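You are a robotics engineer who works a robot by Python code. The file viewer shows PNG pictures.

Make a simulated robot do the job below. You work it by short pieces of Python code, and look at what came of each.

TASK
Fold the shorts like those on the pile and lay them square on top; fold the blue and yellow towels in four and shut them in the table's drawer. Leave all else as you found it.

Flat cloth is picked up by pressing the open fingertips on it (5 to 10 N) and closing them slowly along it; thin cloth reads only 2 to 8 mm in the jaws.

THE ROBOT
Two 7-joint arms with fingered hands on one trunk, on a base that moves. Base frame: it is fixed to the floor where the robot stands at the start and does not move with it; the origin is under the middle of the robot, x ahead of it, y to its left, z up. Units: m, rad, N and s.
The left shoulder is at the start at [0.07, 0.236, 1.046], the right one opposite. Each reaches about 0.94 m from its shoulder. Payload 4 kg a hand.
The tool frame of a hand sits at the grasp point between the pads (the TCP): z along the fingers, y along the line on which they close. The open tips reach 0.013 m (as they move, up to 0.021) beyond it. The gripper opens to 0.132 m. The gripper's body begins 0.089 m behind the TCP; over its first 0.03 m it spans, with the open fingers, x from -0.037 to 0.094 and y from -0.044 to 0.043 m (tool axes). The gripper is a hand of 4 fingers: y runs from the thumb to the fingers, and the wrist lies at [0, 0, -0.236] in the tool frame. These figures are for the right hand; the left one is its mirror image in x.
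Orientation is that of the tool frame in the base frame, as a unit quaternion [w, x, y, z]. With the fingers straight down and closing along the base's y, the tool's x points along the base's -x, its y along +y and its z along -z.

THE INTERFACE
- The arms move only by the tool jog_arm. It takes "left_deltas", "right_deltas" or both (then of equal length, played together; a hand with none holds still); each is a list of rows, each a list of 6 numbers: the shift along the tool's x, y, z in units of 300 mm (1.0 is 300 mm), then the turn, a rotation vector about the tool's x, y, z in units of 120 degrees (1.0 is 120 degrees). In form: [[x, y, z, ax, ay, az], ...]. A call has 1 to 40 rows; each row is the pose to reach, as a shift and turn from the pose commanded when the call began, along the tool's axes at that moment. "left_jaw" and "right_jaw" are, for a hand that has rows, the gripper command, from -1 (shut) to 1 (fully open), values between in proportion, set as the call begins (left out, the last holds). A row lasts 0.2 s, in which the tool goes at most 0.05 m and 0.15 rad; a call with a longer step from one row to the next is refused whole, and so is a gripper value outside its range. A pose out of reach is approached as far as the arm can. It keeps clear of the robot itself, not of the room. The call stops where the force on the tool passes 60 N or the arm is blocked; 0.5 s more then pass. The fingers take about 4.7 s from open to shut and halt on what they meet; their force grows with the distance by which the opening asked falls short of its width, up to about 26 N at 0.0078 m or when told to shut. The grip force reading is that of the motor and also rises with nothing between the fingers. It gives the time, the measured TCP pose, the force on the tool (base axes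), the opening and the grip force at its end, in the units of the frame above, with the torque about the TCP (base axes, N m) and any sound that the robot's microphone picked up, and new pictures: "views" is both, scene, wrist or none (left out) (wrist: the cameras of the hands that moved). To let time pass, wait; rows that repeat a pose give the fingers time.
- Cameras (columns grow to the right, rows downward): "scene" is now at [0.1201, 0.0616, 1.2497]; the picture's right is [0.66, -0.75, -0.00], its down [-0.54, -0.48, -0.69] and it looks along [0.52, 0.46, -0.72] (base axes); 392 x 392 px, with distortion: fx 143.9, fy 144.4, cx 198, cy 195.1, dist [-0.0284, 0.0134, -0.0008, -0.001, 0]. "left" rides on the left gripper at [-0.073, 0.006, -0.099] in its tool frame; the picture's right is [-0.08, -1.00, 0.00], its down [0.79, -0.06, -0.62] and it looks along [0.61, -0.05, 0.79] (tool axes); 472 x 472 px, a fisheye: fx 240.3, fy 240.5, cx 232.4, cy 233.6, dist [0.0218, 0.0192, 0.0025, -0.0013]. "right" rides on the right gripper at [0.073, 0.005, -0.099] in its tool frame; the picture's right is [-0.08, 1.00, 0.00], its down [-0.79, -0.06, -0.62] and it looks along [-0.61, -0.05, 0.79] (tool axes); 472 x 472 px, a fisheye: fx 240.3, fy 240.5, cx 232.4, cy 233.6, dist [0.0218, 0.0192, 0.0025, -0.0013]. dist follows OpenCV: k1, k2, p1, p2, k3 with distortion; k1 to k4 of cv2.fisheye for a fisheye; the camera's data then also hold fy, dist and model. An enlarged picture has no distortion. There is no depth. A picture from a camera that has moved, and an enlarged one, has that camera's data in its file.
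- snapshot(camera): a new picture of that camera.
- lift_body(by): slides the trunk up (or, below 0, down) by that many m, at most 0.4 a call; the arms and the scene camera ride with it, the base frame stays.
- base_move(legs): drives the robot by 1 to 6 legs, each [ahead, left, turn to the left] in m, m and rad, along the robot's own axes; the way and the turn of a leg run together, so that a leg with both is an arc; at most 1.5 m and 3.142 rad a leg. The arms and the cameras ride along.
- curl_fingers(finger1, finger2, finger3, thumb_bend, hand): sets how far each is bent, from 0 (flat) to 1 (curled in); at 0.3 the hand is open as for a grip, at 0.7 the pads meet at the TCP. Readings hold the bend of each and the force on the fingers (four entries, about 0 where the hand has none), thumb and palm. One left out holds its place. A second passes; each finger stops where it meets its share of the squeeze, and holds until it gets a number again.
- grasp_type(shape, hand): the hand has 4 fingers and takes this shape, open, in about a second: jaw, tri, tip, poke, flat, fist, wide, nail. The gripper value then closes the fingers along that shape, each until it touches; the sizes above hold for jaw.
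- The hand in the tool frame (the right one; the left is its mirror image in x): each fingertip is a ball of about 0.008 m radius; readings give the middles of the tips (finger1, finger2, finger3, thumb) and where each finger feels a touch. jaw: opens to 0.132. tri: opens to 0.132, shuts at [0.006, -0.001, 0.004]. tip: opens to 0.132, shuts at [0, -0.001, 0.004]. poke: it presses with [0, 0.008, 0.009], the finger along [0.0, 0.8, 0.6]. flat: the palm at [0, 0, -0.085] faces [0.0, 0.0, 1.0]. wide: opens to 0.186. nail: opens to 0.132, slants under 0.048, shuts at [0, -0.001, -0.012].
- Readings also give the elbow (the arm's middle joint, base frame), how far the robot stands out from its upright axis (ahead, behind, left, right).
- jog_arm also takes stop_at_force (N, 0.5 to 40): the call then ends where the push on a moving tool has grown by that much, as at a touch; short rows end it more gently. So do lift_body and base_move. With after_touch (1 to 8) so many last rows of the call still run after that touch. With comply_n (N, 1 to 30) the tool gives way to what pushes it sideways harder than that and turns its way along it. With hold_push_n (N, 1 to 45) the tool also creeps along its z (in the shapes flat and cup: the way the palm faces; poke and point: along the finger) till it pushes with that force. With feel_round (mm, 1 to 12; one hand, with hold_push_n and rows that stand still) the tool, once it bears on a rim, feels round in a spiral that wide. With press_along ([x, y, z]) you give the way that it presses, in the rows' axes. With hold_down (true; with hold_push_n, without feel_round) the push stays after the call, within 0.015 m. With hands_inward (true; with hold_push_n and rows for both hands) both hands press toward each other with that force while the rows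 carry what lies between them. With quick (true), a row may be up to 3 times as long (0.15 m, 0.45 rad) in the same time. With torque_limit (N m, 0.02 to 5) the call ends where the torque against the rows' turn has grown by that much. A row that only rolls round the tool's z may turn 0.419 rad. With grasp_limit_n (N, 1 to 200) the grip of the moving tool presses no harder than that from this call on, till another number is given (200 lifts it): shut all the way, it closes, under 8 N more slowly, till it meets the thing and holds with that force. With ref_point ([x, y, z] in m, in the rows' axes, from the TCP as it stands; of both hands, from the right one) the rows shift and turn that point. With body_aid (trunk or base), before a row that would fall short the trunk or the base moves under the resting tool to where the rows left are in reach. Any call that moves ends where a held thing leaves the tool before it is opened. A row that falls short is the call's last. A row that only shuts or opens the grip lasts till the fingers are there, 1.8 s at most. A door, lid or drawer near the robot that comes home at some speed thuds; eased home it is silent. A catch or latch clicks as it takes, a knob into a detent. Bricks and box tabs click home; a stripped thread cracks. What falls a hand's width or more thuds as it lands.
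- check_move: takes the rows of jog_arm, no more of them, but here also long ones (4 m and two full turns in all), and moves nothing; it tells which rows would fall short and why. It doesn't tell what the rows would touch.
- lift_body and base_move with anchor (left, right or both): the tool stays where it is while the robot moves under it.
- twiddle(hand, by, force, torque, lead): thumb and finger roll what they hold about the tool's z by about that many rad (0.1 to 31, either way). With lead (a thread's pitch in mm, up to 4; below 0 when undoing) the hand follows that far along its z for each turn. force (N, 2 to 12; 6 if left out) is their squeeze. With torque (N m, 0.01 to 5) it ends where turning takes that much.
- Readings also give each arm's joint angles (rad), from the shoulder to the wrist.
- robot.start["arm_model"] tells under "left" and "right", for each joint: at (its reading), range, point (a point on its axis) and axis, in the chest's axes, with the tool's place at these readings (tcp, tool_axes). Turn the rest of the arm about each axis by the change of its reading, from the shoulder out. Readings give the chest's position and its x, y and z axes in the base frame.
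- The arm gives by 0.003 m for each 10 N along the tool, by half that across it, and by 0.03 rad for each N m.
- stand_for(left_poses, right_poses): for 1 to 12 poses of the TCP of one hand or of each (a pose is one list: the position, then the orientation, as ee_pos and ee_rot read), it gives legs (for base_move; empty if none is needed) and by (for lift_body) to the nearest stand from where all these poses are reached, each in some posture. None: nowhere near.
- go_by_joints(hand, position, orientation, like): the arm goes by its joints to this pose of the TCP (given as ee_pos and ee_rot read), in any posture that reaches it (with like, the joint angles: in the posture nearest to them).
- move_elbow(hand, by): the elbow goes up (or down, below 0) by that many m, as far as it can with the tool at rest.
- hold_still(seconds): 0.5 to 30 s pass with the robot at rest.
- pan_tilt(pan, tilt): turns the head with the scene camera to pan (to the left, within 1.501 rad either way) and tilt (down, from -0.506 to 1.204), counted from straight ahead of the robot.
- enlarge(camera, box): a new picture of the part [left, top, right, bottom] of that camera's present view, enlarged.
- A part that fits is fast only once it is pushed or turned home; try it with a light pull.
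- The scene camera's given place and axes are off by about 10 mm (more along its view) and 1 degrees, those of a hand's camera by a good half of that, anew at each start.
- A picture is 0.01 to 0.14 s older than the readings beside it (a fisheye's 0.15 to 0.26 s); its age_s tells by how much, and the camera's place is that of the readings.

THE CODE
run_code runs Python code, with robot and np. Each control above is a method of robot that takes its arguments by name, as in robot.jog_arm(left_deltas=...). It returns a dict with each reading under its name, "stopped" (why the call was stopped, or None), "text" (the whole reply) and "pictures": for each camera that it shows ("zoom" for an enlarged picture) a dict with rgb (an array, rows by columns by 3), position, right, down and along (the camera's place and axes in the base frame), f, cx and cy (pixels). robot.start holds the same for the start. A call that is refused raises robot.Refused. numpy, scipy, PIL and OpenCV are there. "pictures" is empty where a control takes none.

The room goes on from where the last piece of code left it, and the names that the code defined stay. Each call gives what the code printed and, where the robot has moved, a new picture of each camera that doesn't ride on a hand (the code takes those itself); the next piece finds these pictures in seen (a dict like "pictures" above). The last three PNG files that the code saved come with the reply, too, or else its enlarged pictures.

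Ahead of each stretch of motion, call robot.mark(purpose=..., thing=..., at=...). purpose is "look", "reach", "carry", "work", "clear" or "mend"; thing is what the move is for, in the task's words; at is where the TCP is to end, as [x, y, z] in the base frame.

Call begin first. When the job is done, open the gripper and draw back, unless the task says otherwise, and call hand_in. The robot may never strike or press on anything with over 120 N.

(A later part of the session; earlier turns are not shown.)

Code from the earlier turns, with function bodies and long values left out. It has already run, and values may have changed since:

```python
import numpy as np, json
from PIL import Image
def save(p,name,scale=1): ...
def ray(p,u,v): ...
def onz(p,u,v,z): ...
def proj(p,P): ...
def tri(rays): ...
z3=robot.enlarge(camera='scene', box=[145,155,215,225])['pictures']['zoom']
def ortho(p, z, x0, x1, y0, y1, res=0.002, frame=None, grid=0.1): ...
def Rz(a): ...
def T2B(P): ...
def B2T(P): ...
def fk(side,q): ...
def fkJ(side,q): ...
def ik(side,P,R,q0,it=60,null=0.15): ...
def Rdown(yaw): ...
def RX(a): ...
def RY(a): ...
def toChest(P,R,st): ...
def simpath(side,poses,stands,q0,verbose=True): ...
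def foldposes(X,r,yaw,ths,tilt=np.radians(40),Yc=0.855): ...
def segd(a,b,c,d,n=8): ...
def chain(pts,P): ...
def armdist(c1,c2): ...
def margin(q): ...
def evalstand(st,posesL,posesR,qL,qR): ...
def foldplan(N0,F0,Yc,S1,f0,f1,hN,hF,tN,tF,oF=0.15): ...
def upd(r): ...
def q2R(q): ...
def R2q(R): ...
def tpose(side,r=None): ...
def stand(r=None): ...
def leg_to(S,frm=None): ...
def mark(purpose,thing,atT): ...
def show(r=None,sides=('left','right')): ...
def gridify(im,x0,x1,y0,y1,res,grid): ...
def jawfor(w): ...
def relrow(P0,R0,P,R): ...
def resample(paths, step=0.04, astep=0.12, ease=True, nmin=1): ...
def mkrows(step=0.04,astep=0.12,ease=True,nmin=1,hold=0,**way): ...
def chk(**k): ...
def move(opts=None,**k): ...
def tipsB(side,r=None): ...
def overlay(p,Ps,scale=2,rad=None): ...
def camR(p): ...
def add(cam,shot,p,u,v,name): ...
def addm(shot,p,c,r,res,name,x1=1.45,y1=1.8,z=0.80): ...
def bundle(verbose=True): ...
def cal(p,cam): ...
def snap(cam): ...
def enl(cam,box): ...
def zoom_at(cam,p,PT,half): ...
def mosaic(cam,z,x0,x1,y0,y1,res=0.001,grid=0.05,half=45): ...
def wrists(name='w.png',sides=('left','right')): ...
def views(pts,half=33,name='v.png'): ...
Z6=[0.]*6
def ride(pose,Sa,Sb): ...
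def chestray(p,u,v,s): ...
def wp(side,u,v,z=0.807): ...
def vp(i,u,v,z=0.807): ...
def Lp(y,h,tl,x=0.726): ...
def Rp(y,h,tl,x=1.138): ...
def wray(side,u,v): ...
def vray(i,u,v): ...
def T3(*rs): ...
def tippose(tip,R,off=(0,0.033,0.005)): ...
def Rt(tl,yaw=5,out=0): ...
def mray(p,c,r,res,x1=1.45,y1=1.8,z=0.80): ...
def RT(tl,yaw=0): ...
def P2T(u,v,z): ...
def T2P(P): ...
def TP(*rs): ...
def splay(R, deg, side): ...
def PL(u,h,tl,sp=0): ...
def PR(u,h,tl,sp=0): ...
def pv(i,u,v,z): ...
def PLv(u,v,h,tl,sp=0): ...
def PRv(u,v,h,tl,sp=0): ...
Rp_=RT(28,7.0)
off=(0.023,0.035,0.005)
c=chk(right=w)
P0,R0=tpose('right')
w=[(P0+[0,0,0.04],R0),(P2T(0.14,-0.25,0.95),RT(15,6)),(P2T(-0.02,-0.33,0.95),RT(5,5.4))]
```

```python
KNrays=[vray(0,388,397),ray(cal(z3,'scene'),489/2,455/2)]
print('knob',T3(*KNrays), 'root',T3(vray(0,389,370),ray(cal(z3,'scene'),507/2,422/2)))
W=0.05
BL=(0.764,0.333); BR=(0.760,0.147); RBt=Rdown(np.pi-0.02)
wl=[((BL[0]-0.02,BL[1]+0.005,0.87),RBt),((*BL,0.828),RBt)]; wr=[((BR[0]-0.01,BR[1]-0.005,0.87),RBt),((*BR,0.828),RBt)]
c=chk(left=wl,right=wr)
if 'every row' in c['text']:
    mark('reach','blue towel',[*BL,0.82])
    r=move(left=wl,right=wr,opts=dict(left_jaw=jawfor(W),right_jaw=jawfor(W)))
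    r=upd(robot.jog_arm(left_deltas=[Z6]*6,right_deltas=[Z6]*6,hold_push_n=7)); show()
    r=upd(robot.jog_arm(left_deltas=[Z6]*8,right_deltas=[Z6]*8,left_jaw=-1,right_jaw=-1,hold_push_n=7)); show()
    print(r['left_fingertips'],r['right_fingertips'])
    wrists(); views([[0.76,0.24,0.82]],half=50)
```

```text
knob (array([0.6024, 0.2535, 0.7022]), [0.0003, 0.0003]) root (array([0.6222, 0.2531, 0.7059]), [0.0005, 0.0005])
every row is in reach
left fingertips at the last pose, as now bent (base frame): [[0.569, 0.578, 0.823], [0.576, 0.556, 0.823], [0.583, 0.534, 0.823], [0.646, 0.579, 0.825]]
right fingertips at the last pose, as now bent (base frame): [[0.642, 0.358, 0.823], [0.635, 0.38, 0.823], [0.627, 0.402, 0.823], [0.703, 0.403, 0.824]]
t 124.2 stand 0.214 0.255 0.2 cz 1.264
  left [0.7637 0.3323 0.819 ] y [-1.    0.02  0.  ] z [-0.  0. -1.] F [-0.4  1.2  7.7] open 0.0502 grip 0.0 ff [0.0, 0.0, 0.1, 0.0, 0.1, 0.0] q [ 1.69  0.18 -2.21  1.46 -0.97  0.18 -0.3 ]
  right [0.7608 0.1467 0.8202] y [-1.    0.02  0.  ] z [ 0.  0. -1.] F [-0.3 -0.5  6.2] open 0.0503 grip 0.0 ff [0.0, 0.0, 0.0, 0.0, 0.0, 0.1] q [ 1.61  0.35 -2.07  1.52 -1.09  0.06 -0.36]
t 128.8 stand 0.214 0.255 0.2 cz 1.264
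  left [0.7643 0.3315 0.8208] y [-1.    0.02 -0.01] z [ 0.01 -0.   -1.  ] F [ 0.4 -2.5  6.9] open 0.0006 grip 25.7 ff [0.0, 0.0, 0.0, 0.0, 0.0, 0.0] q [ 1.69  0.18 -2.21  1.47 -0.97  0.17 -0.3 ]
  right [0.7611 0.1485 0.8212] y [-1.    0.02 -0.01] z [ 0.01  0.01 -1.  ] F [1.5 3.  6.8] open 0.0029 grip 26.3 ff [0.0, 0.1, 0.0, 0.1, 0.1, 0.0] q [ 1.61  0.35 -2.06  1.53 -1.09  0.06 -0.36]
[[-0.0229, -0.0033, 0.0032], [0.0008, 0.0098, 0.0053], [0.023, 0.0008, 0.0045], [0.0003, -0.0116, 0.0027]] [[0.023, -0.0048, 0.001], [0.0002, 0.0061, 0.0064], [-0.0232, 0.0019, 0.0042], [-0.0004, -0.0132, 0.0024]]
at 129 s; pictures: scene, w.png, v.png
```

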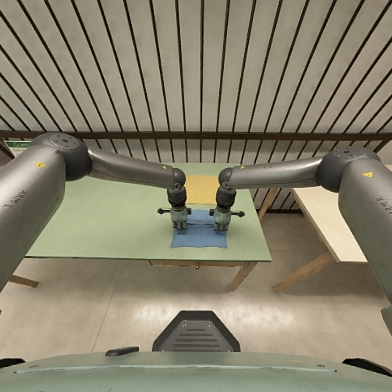

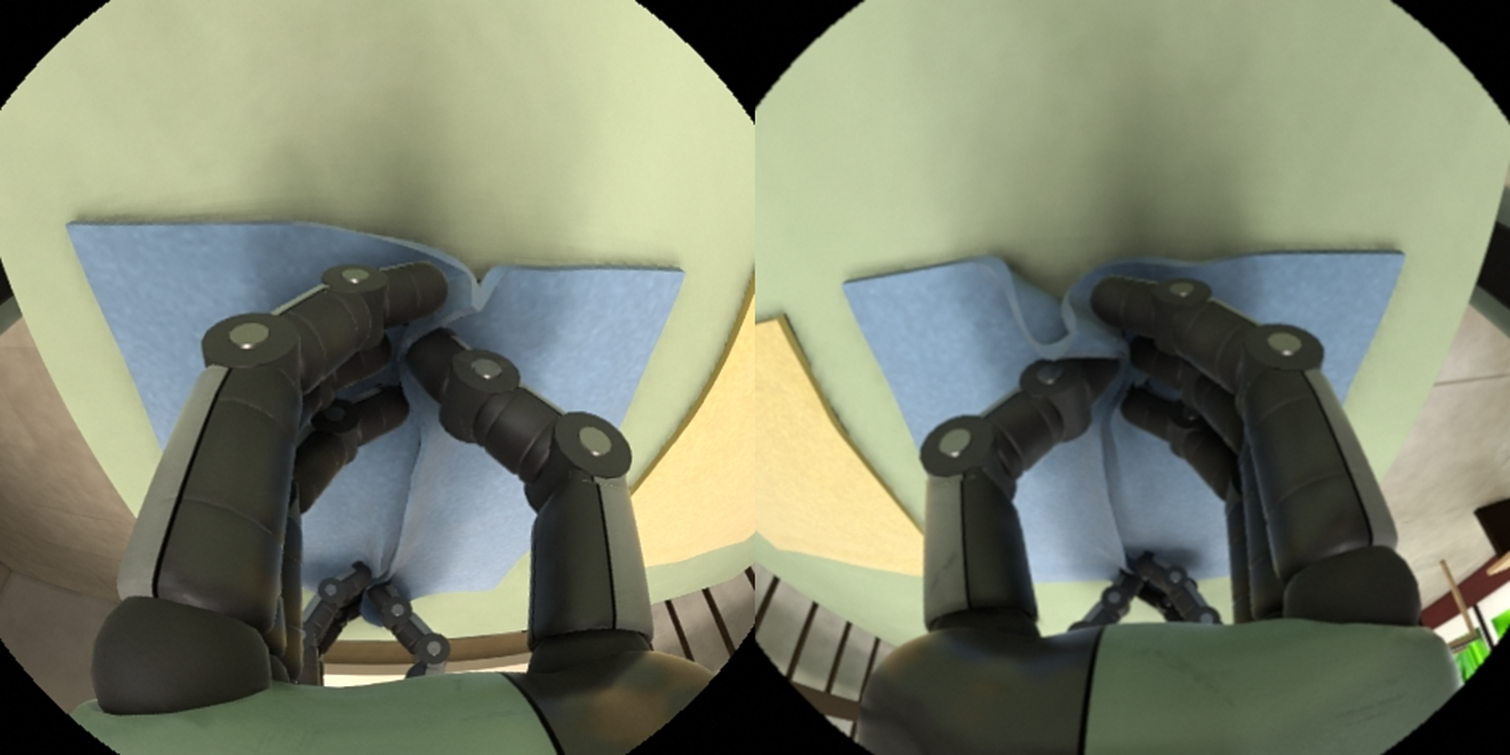

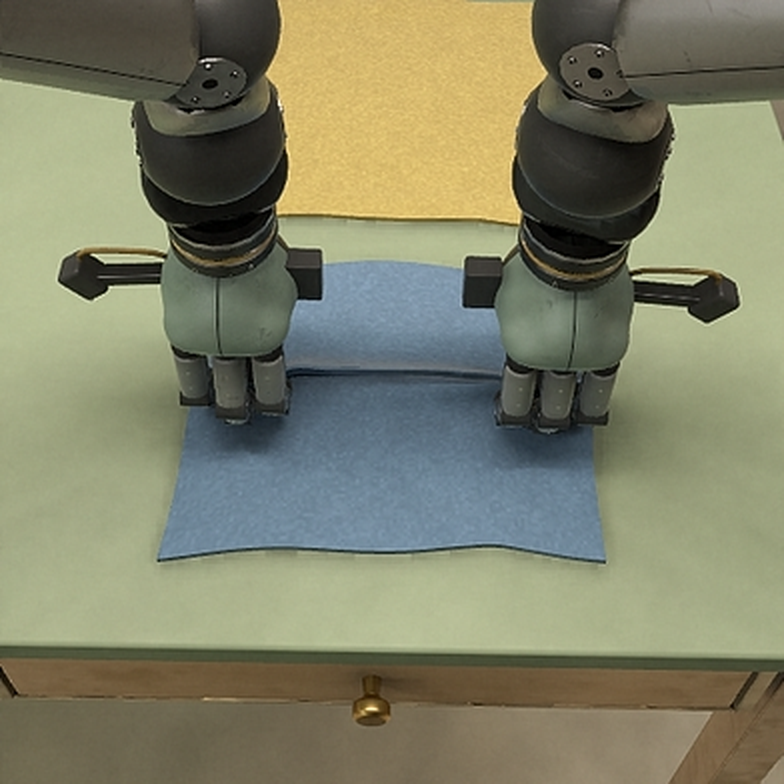

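```python
print('NL',wp('left',68,225),vp(0,158,560),'FL',wp('left',683,271),'NR',wp('right',1404,255),vp(0,606,561),'FR',wp('right',845,286))
print('near mid',vp(0,380,549),'far mid',vp(0,380,261),'ridge',vp(0,380,370,0.82))
print(B2T(tipsB('left')).round(3),B2T(tipsB('right')).round(3))
a1=enl('left',[200,130,350,280]); a2=enl('right',[130,130,280,280])
im=np.hstack([a1['rgb'],a2['rgb']]); im=(255*(im/255.)**0.7).astype(np.uint8); Image.fromarray(im).resize((1510,755),Image.LANCZOS).save('a.png')
```

```text
NL [0.651 0.374 0.807] [0.653 0.38  0.807] FL [0.866 0.368 0.807] NR [0.66  0.119 0.807] [0.656 0.115 0.807] FR [0.87  0.111 0.807]
near mid [0.662 0.249 0.807] far mid [0.881 0.251 0.807] ridge [0.779 0.25  0.82 ]
[[0.768 0.354 0.818]
 [0.755 0.331 0.815]
 [0.763 0.309 0.816]
 [0.776 0.331 0.818]] [[0.765 0.125 0.82 ]
 [0.755 0.148 0.815]
 [0.76  0.172 0.817]
 [0.774 0.149 0.819]]
at 129 s; pictures: a.png
```

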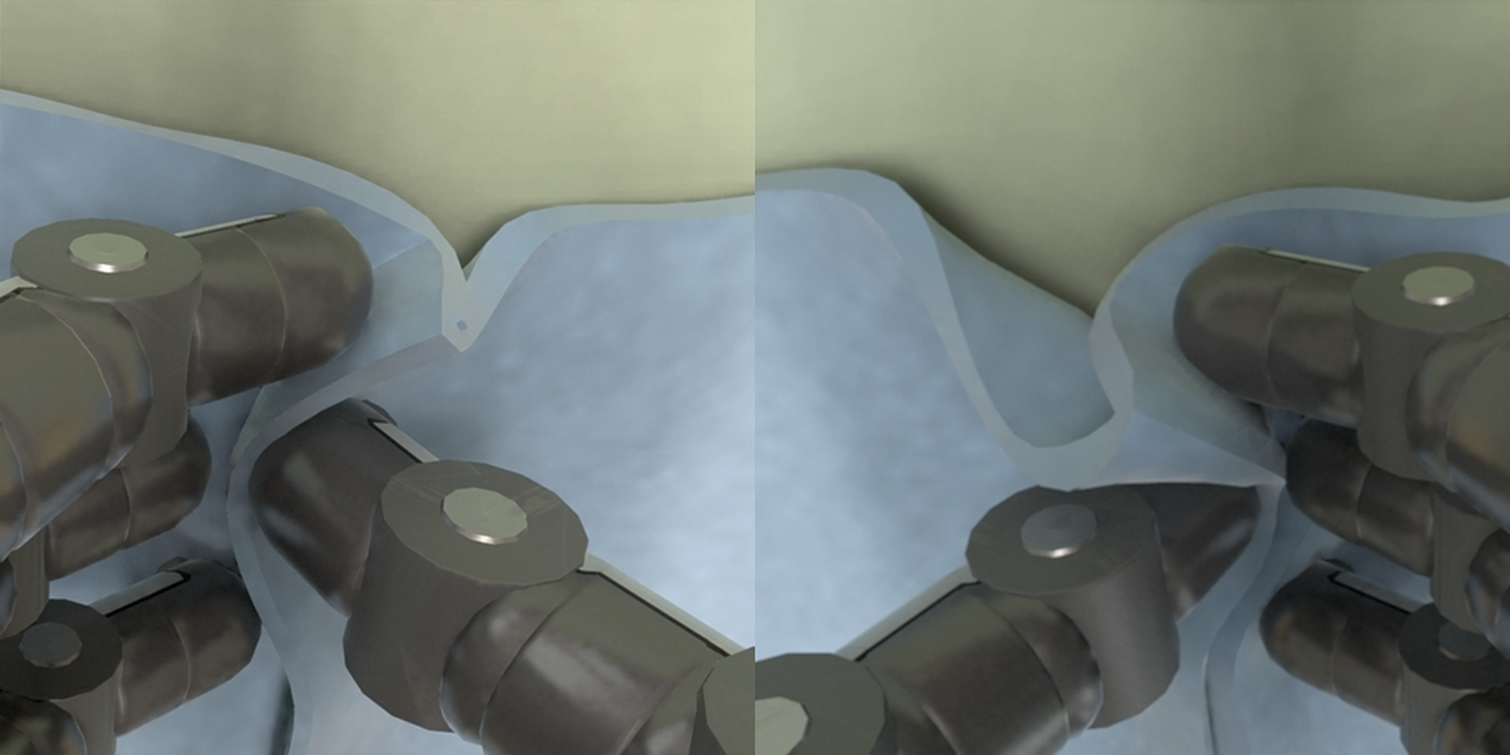

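```python
def TL(x,z,tl,sp=0,y=0.3305): return (np.array([x+0.002,y,z]),splay(RT(tl,-1.1),sp,'left'))
def TR(x,z,tl,sp=0,y=0.1495): return (np.array([x-0.002,y,z]),splay(RT(tl,-1.1),sp,'right'))
pts=[(0.765,0.87,3),(0.79,0.925,12),(0.81,0.942,20)]
c=chk(left=[TL(*p) for p in pts],right=[TR(*p) for p in pts])
if 'every row' in c['text']:
    mark('work','blue towel',[0.68,0.33,0.83])
    r=move(left=[TL(*p) for p in pts],right=[TR(*p) for p in pts],step=0.022); show()
    wrists(); views([[0.78,0.24,0.86]],half=45)
```

```text
every row is in reach
left fingertips at the last pose, as now bent (base frame): [[0.652, 0.605, 0.937], [0.649, 0.58, 0.93], [0.664, 0.561, 0.934], [0.668, 0.586, 0.94]]
right fingertips at the last pose, as now bent (base frame): [[0.724, 0.388, 0.938], [0.709, 0.407, 0.93], [0.706, 0.43, 0.934], [0.726, 0.413, 0.941]]
t 131.1 stand 0.214 0.255 0.2 cz 1.264
  left [0.8122 0.3299 0.9384] y [-0.94  0.02 -0.33] z [ 0.33 -0.   -0.94] F [-0.5 -3.4 -0.2] open 0.0 grip 25.9 ff [0.0, 0.1, 0.0, 0.0, 0.0, 0.0] q [ 1.92  0.28 -2.14  1.74 -1.   -0.09 -0.15]
  right [0.8076 0.1493 0.9383] y [-0.94  0.02 -0.34] z [ 0.34 -0.01 -0.94] F [-0.1  3.  -0.2] open 0.0017 grip 25.8 ff [0.0, 0.0, 0.0, 0.0, 0.1, 0.1] q [ 1.82  0.44 -2.    1.79 -1.14 -0.18 -0.21]
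at 132 s; pictures: scene, w.png, v.png
```

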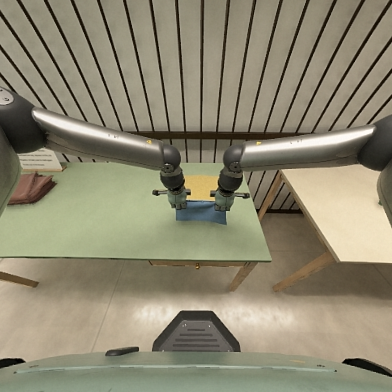

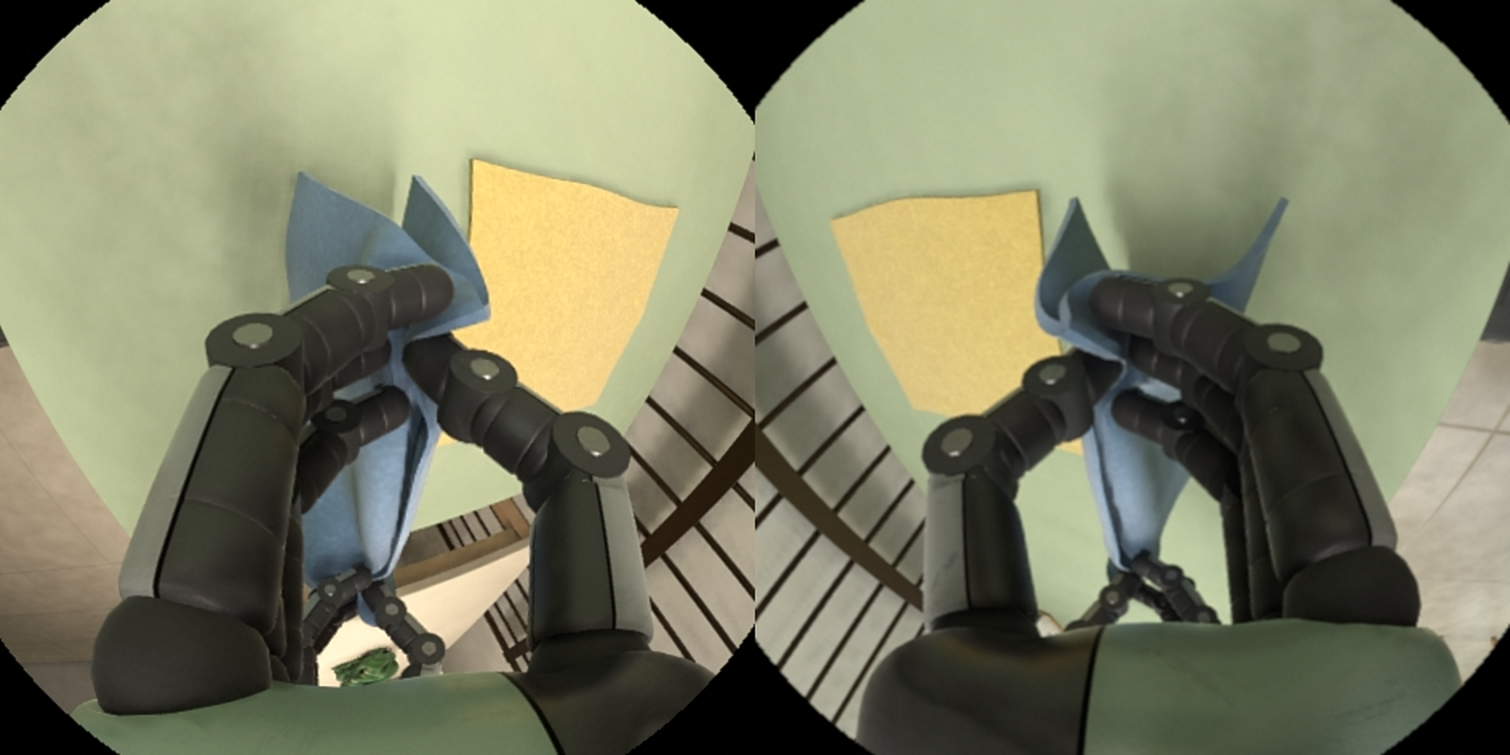

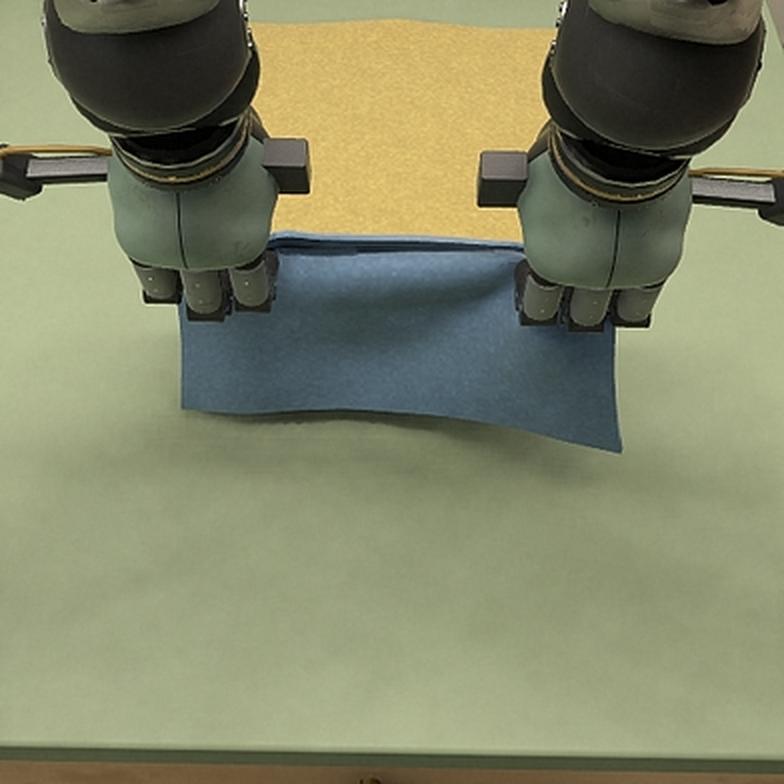

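```python
print('near L',T3(wray('left',301,172),vray(0,182,409)),'near R',T3(wray('right',1286,198),vray(0,621,452)))
for sd,uv in (('left',(415,177)),('right',(1075,198))):
    o,d=wray(sd,*uv); print(sd,[B2T(o+d*(z-o[2])/d[2]).round(3) for z in (0.825,0.835,0.845)])
print('near mid',vp(0,350,409,0.82))
pts=[(0.83,0.94,45,2)]
c=chk(left=[TL(*p) for p in pts],right=[TR(*p) for p in pts])
pts=[(0.83,0.94,48,2),(0.77,0.90,52,3),(0.72,0.865,52,3),(0.685,0.835,48,3)]
c=chk(left=[TL(*p) for p in pts],right=[TR(*p) for p in pts])
```

```text
near L (array([0.8021, 0.3688, 0.8165]), [0.0023, 0.0023]) near R (array([0.7599, 0.1132, 0.8397]), [0.0018, 0.0018])
left [array([0.865, 0.365, 0.825]), array([0.86 , 0.367, 0.835]), array([0.855, 0.369, 0.845])]
right [array([0.881, 0.119, 0.825]), array([0.876, 0.117, 0.835]), array([0.87 , 0.115, 0.845])]
near mid [0.8   0.268 0.82 ]
every row is in reach
left fingertips at the last pose, as now bent (base frame): [[0.673, 0.613, 0.942], [0.671, 0.588, 0.93], [0.683, 0.568, 0.937], [0.684, 0.593, 0.946]]
right fingertips at the last pose, as now bent (base frame): [[0.743, 0.395, 0.941], [0.732, 0.415, 0.931], [0.727, 0.438, 0.941], [0.742, 0.419, 0.947]]
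every row is in reach
left fingertips at the last pose, as now bent (base frame): [[0.536, 0.565, 0.836], [0.535, 0.54, 0.824], [0.547, 0.52, 0.832], [0.547, 0.544, 0.841]]
right fingertips at the last pose, as now bent (base frame): [[0.606, 0.347, 0.836], [0.596, 0.367, 0.826], [0.591, 0.39, 0.836], [0.605, 0.37, 0.843]]
at 133 s; pictures: scene
```

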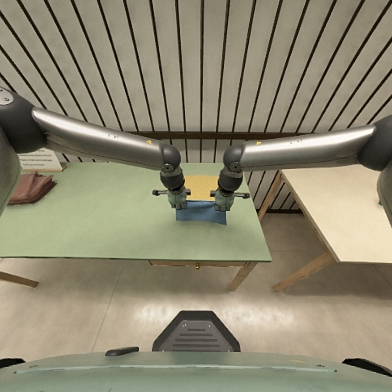

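```python
pts=[(0.825,0.94,38,1),(0.82,0.932,52,2)]
r=move(left=[TL(*p) for p in pts],right=[TR(*p) for p in pts],step=0.02,astep=0.1); show()
wrists(); views([[0.80,0.24,0.86]],half=45)
```

```text
t 134.8 stand 0.214 0.255 0.2 cz 1.264
  left [0.8223 0.3305 0.9322] y [-0.61  0.02 -0.79] z [ 0.79 -0.05 -0.61] F [ 0.2 -3.4  0. ] open 0.0 grip 26.0 ff [0.2, 0.1, 0.0, 0.0, 0.0, 0.0] q [ 1.78  0.3  -2.21  2.   -0.93 -0.95 -0.03]
  right [0.8181 0.1494 0.9324] y [-0.62  0.01 -0.79] z [ 0.79  0.01 -0.62] F [-1.   3.6 -0.4] open 0.0011 grip 25.9 ff [0.0, 0.0, 0.1, 0.0, 0.0, 0.0] q [ 1.73  0.45 -2.15  2.05 -0.98 -1.   -0.07]
at 136 s; pictures: scene, w.png, v.png
```

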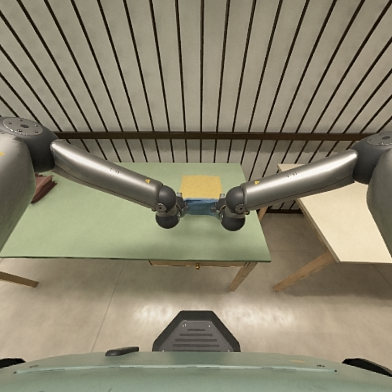

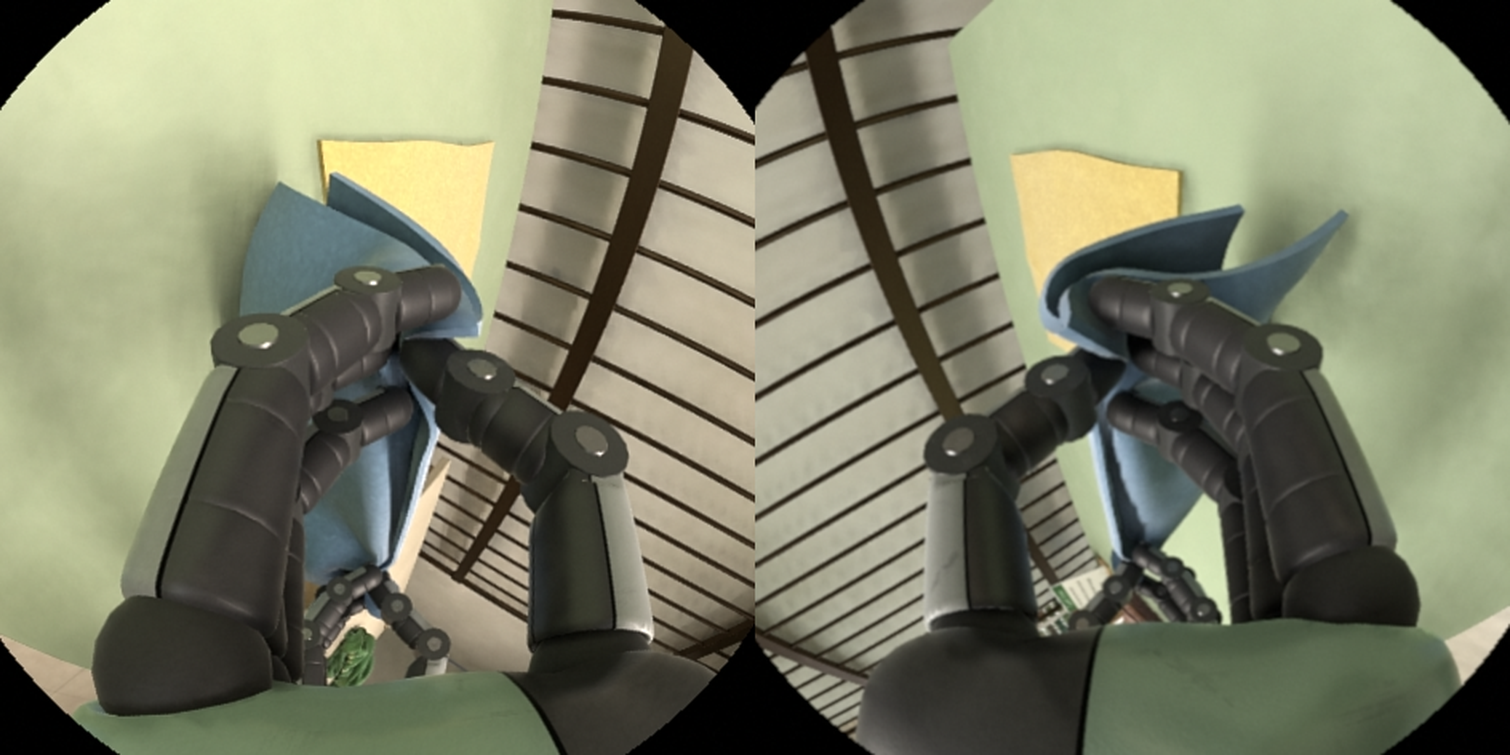

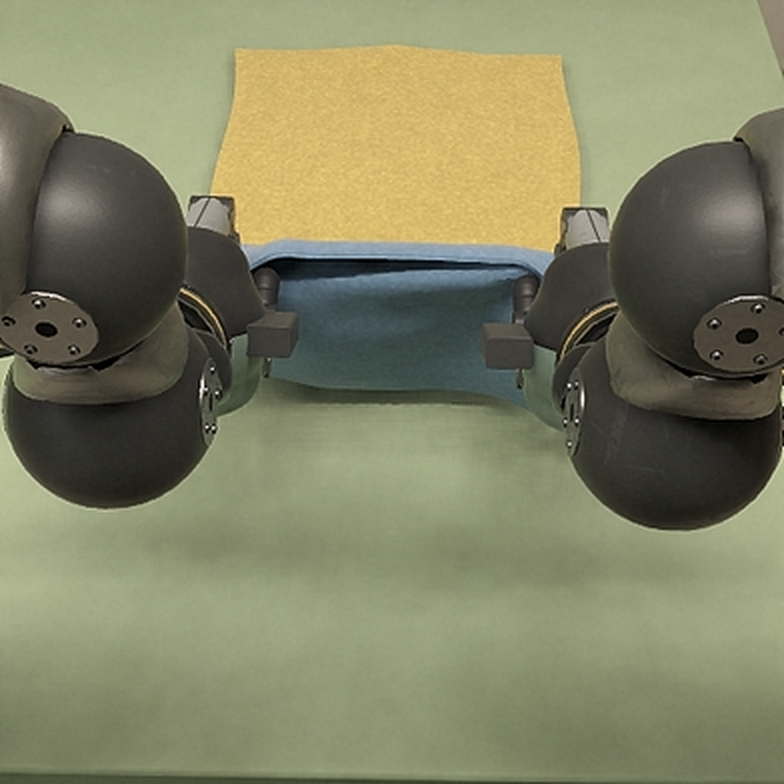

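```python
pts=[(0.795,0.917,52,2),(0.75,0.902,52,2),(0.735,0.892,52,2)]
r=move(left=[TL(*p) for p in pts],right=[TR(*p) for p in pts],step=0.018,astep=0.1); show()
wrists(); views([[0.78,0.24,0.84]],half=45)
```

```text
t 137.8 stand 0.214 0.255 0.2 cz 1.263
  left [0.737  0.3307 0.892 ] y [-0.61  0.   -0.79] z [ 0.79 -0.05 -0.61] F [-0.1 -3.4  0. ] open 0.0 grip 25.9 ff [0.0, 0.0, 0.1, 0.1, 0.1, 0.0] q [ 1.64  0.16 -2.22  2.12 -1.39 -1.12  0.55]
  right [0.733  0.1489 0.891 ] y [-0.61  0.01 -0.79] z [ 0.79  0.03 -0.61] F [-1.1  3.1 -0.5] open 0.0011 grip 25.7 ff [0.0, 0.0, 0.0, 0.0, 0.0, 0.0] q [ 1.59  0.3  -2.2   2.18 -1.45 -1.2   0.55]
at 138 s; pictures: scene, w.png, v.png
```

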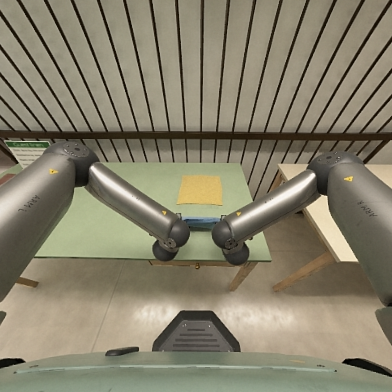

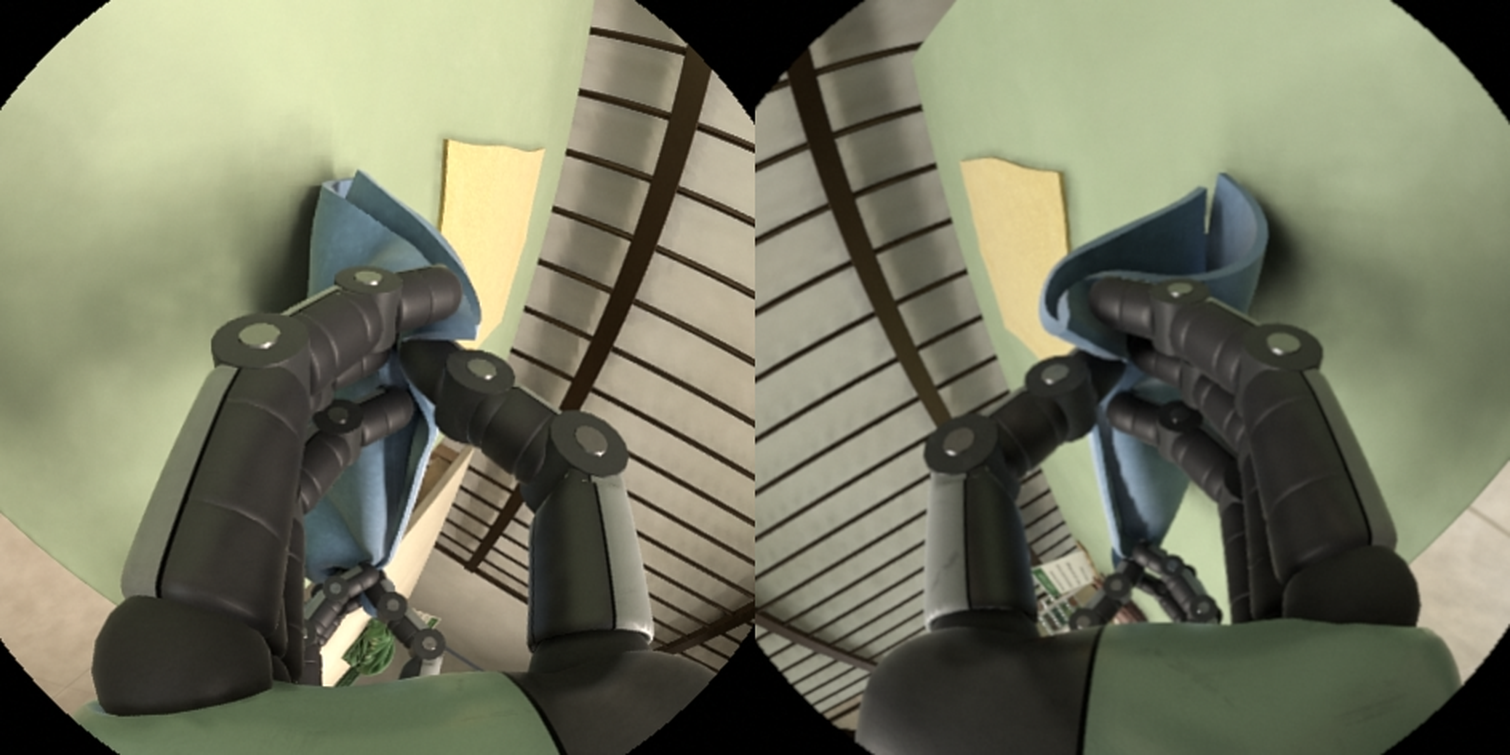

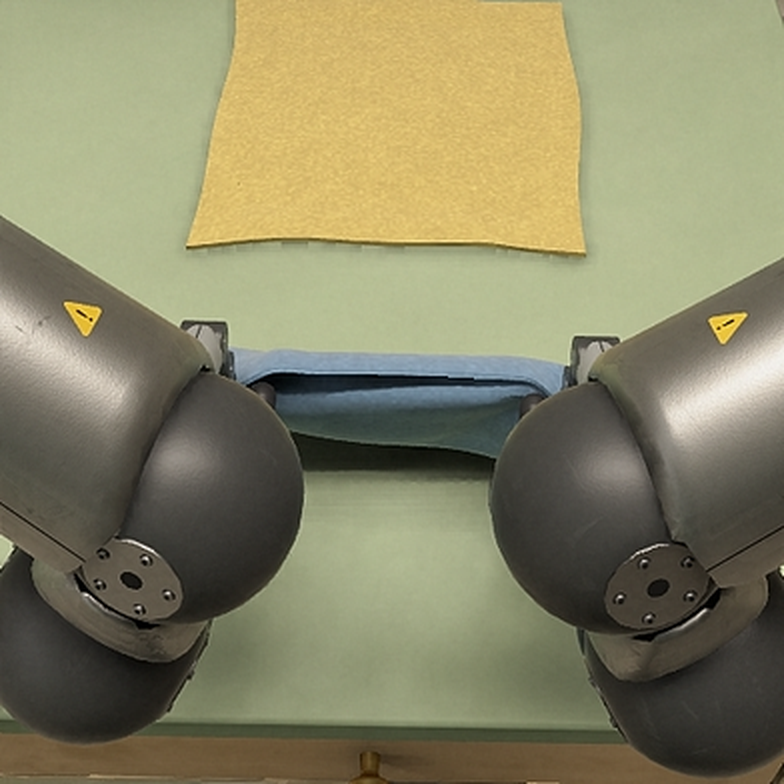

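```python
pts=[(0.70,0.868,47,2),(0.668,0.832,42,2)]
c=chk(left=[TL(*p) for p in pts],right=[TR(*p) for p in pts])
if 'every row' in c['text']:
    r=move(left=[TL(*p) for p in pts],right=[TR(*p) for p in pts],step=0.018,astep=0.1); show()
    wrists(); views([[0.73,0.24,0.82]],half=45)
```

```text
every row is in reach
left fingertips at the last pose, as now bent (base frame): [[0.521, 0.559, 0.835], [0.517, 0.534, 0.821], [0.531, 0.514, 0.829], [0.53, 0.538, 0.836]]
right fingertips at the last pose, as now bent (base frame): [[0.59, 0.342, 0.833], [0.578, 0.362, 0.823], [0.575, 0.385, 0.834], [0.589, 0.365, 0.838]]
t 140.0 stand 0.214 0.255 0.2 cz 1.263
  left [0.6702 0.331  0.8321] y [-0.74  0.02 -0.67] z [ 0.67 -0.05 -0.74] F [ 0.2 -3.3 -0.1] open 0.0 grip 26.2 ff [0.0, 0.1, 0.1, 0.0, 0.0, 0.0] q [ 1.61  0.05 -2.34  2.15 -1.28 -1.03  0.63]
  right [0.6664 0.1498 0.8324] y [-0.74  0.01 -0.67] z [ 0.67  0.02 -0.74] F [-0.6  3.4  0.2] open 0.0009 grip 25.7 ff [0.1, 0.1, 0.1, 0.0, 0.0, 0.0] q [ 1.6   0.13 -2.37  2.21 -1.33 -1.08  0.69]
at 140 s; pictures: scene, w.png, v.png
```

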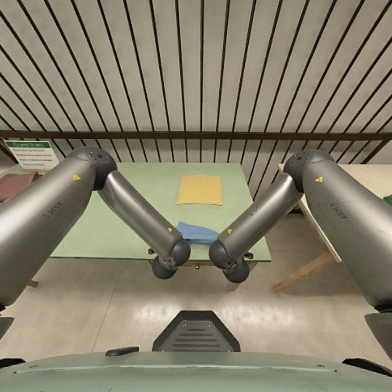

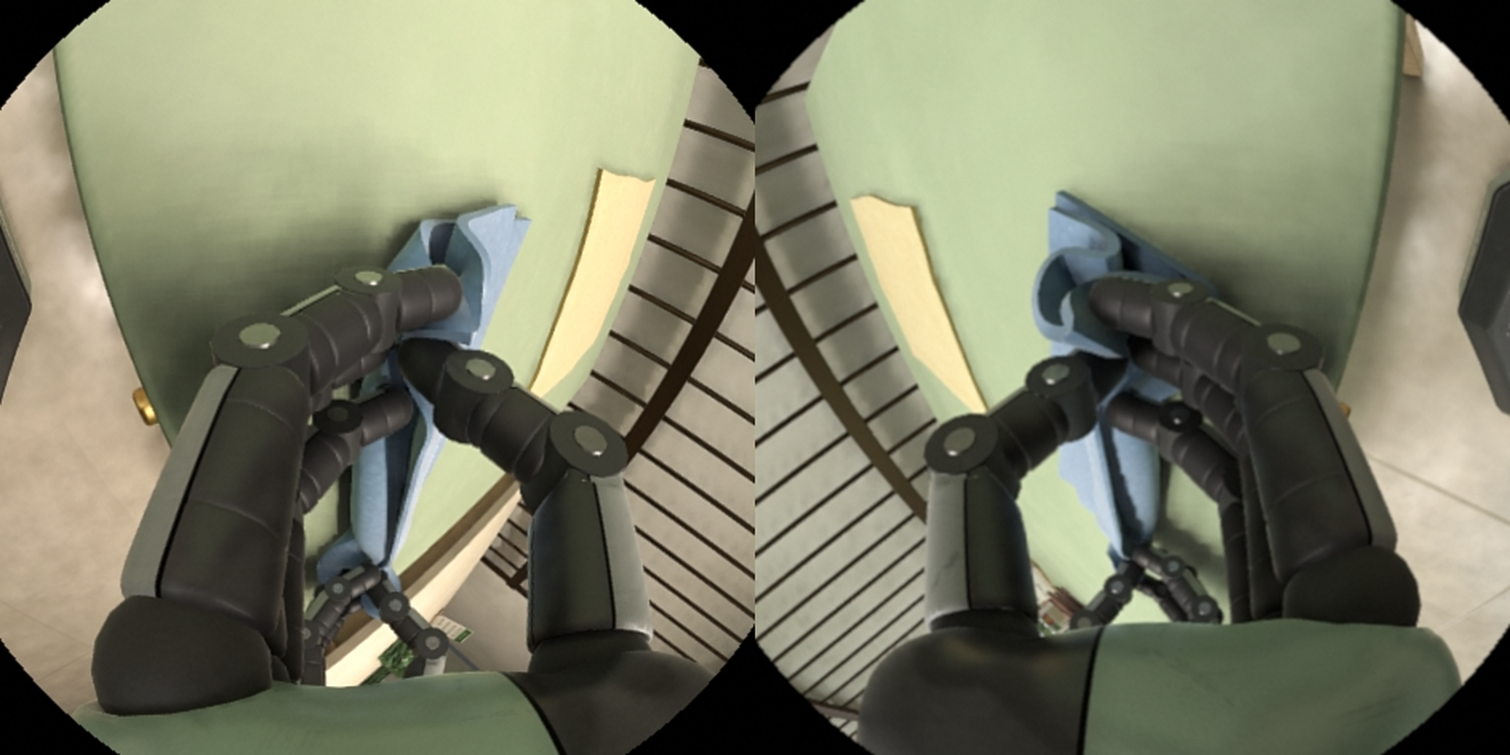

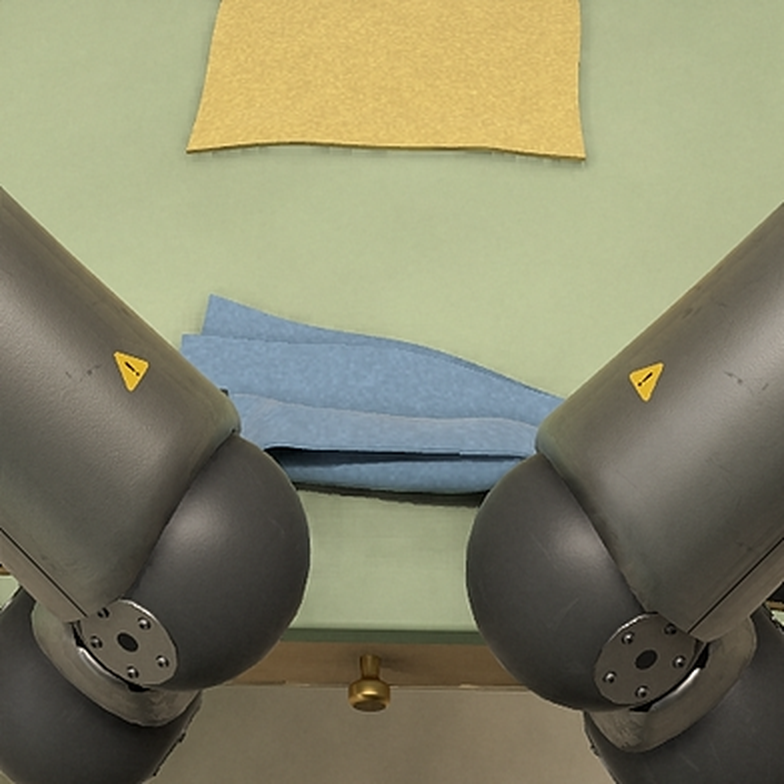

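```python
print('L low',vp(0,211,295),wp('left',531,220),'L up',vp(0,183,335,0.812),wp('left',514,205,0.812))
print('R low',wp('right',1060,192),'R up',wp('right',1050,208,0.812))
print('mid',vp(0,400,340),'bulge',vp(0,440,492,0.812),wp('right',1215,280,0.81))
a1=enl('left',[220,110,350,240]); a2=enl('right',[160,100,310,250])
im=np.hstack([a1['rgb'],a2['rgb']]); im=(255*(im/255.)**0.8).astype(np.uint8); Image.fromarray(im).resize((1510,755),Image.LANCZOS).save('a.png')
```

```text
L low [0.801 0.354 0.807] [0.789 0.352 0.807] L up [0.769 0.367 0.812] [0.756 0.365 0.812]
R low [0.723 0.103 0.807] R up [0.725 0.109 0.812]
mid [0.77  0.238 0.807] bulge [0.672 0.216 0.812] [0.65  0.124 0.81 ]
at 140 s; pictures: a.png
```

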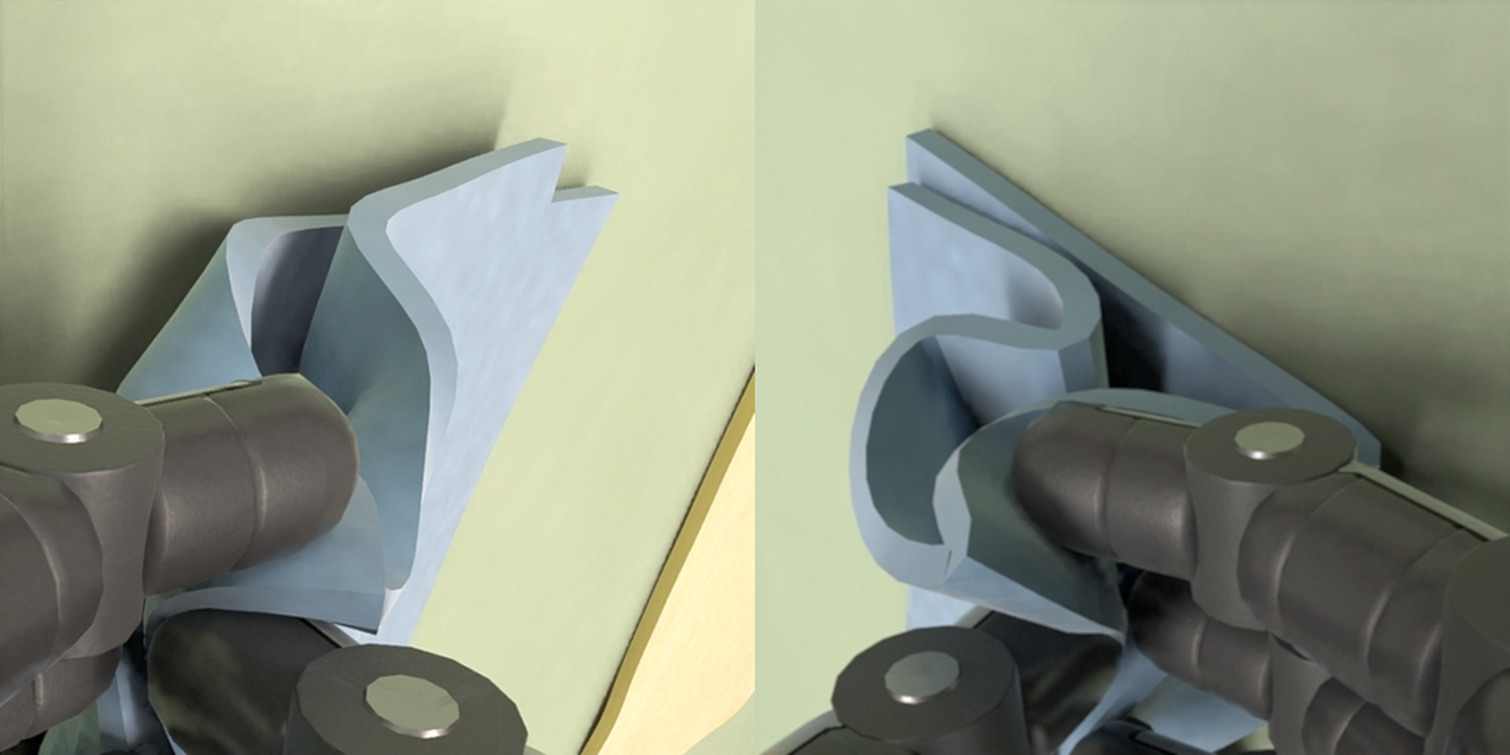

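```python
def TP2(x,y,z,tl,yaw,sp,side): return (np.array([x,y,z]),splay(RT(tl,yaw),sp,side))
wl=[TP2(0.659,0.346,0.829,33,-12,2,'left')]; wr=[TP2(0.615,0.1705,0.829,30,-12,2,'right')]
c=chk(left=wl,right=wr)
if 'every row' in c['text']:
    mark('mend','blue towel',wr[-1][0])
    r=move(left=wl,right=wr,step=0.014,astep=0.08); show()
    wrists(); views([[0.70,0.24,0.82]],half=45)
```

```text
every row is in reach
left fingertips at the last pose, as now bent (base frame): [[0.51, 0.569, 0.831], [0.5, 0.545, 0.818], [0.511, 0.523, 0.826], [0.515, 0.547, 0.831]]
right fingertips at the last pose, as now bent (base frame): [[0.531, 0.342, 0.829], [0.521, 0.365, 0.819], [0.524, 0.388, 0.83], [0.534, 0.366, 0.832]]
t 141.9 stand 0.214 0.255 0.2 cz 1.264
  left [0.6581 0.3468 0.8282] y [-0.82  0.18 -0.55] z [ 0.53 -0.15 -0.84] F [-0.  -3.4  0.7] open 0.0 grip 26.0 ff [0.1, 0.1, 0.0, 0.1, 0.1, 0.1] q [ 1.62  0.41 -2.29  2.23 -0.81 -0.93 -0.21]
  right [0.6155 0.1702 0.8297] y [-0.85  0.18 -0.5 ] z [ 0.49 -0.07 -0.87] F [0.8 3.  1.4] open 0.0011 grip 25.9 ff [0.0, 0.1, 0.0, 0.1, 0.0, 0.0] q [ 1.67  0.   -2.31  2.23 -1.32 -0.73  0.94]
at 142 s; pictures: scene, w.png, v.png
```

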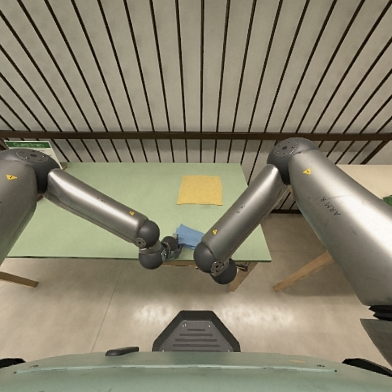

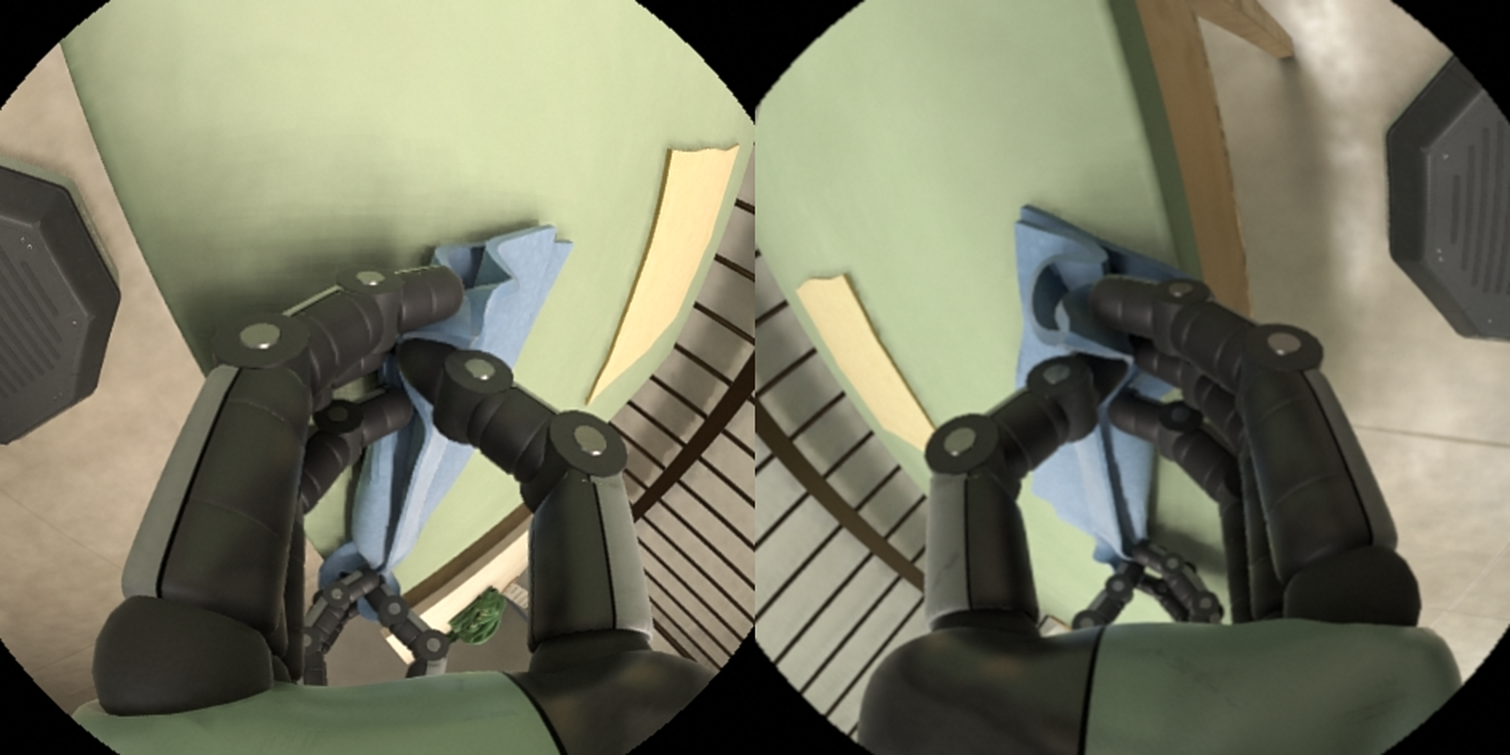

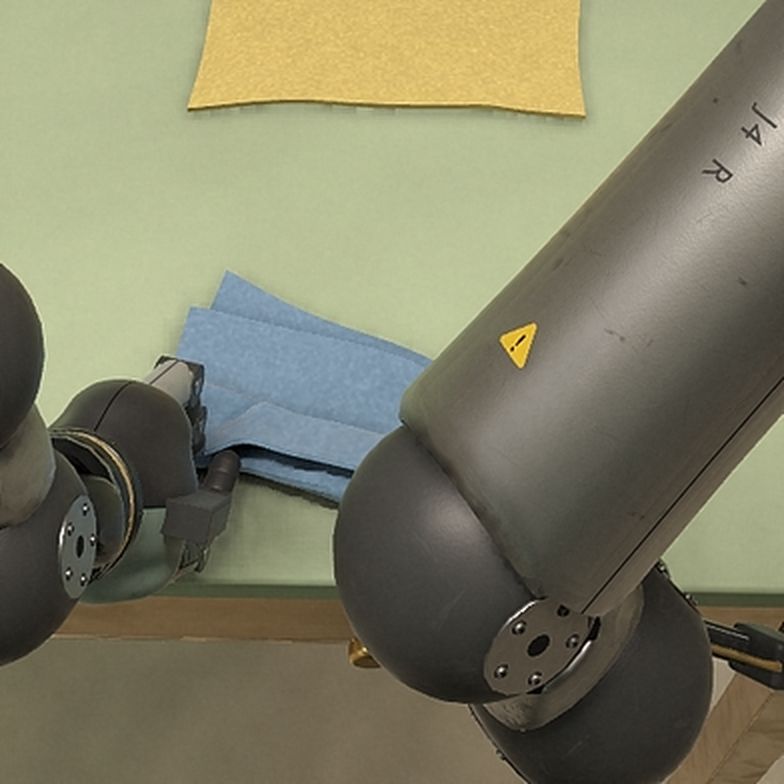

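```python
wl=[TP2(0.657,0.346,0.835,30,-12,2,'left')]; wr=[TP2(0.615,0.1705,0.834,27,-12,2,'right')]
mark('clear','blue towel',wr[-1][0])
r=move(left=wl,right=wr,nmin=4,hold=5,opts=dict(left_jaw=jawfor(0.05),right_jaw=jawfor(0.05))); show()
wrists(); views([[0.70,0.24,0.82]],half=45)
```

```text
t 143.8 stand 0.214 0.255 0.2 cz 1.262
  left [0.6574 0.3463 0.8354] y [-0.85  0.18 -0.49] z [ 0.48 -0.14 -0.87] F [ 0.  -0.2  0. ] open 0.05 grip 0.0 ff [0.0, 0.0, 0.1, 0.1, 0.0, 0.1] q [ 1.62  0.45 -2.21  2.23 -0.9  -0.83 -0.19]
  right [0.6151 0.1706 0.8331] y [-0.87  0.19 -0.45] z [ 0.45 -0.06 -0.89] F [-0.6 -0.2  0.5] open 0.0498 grip 0.0 ff [0.1, 0.0, 0.1, 0.0, 0.1, 0.0] q [ 1.69  0.07 -2.27  2.25 -1.26 -0.68  0.84]
at 144 s; pictures: scene, w.png, v.png
```

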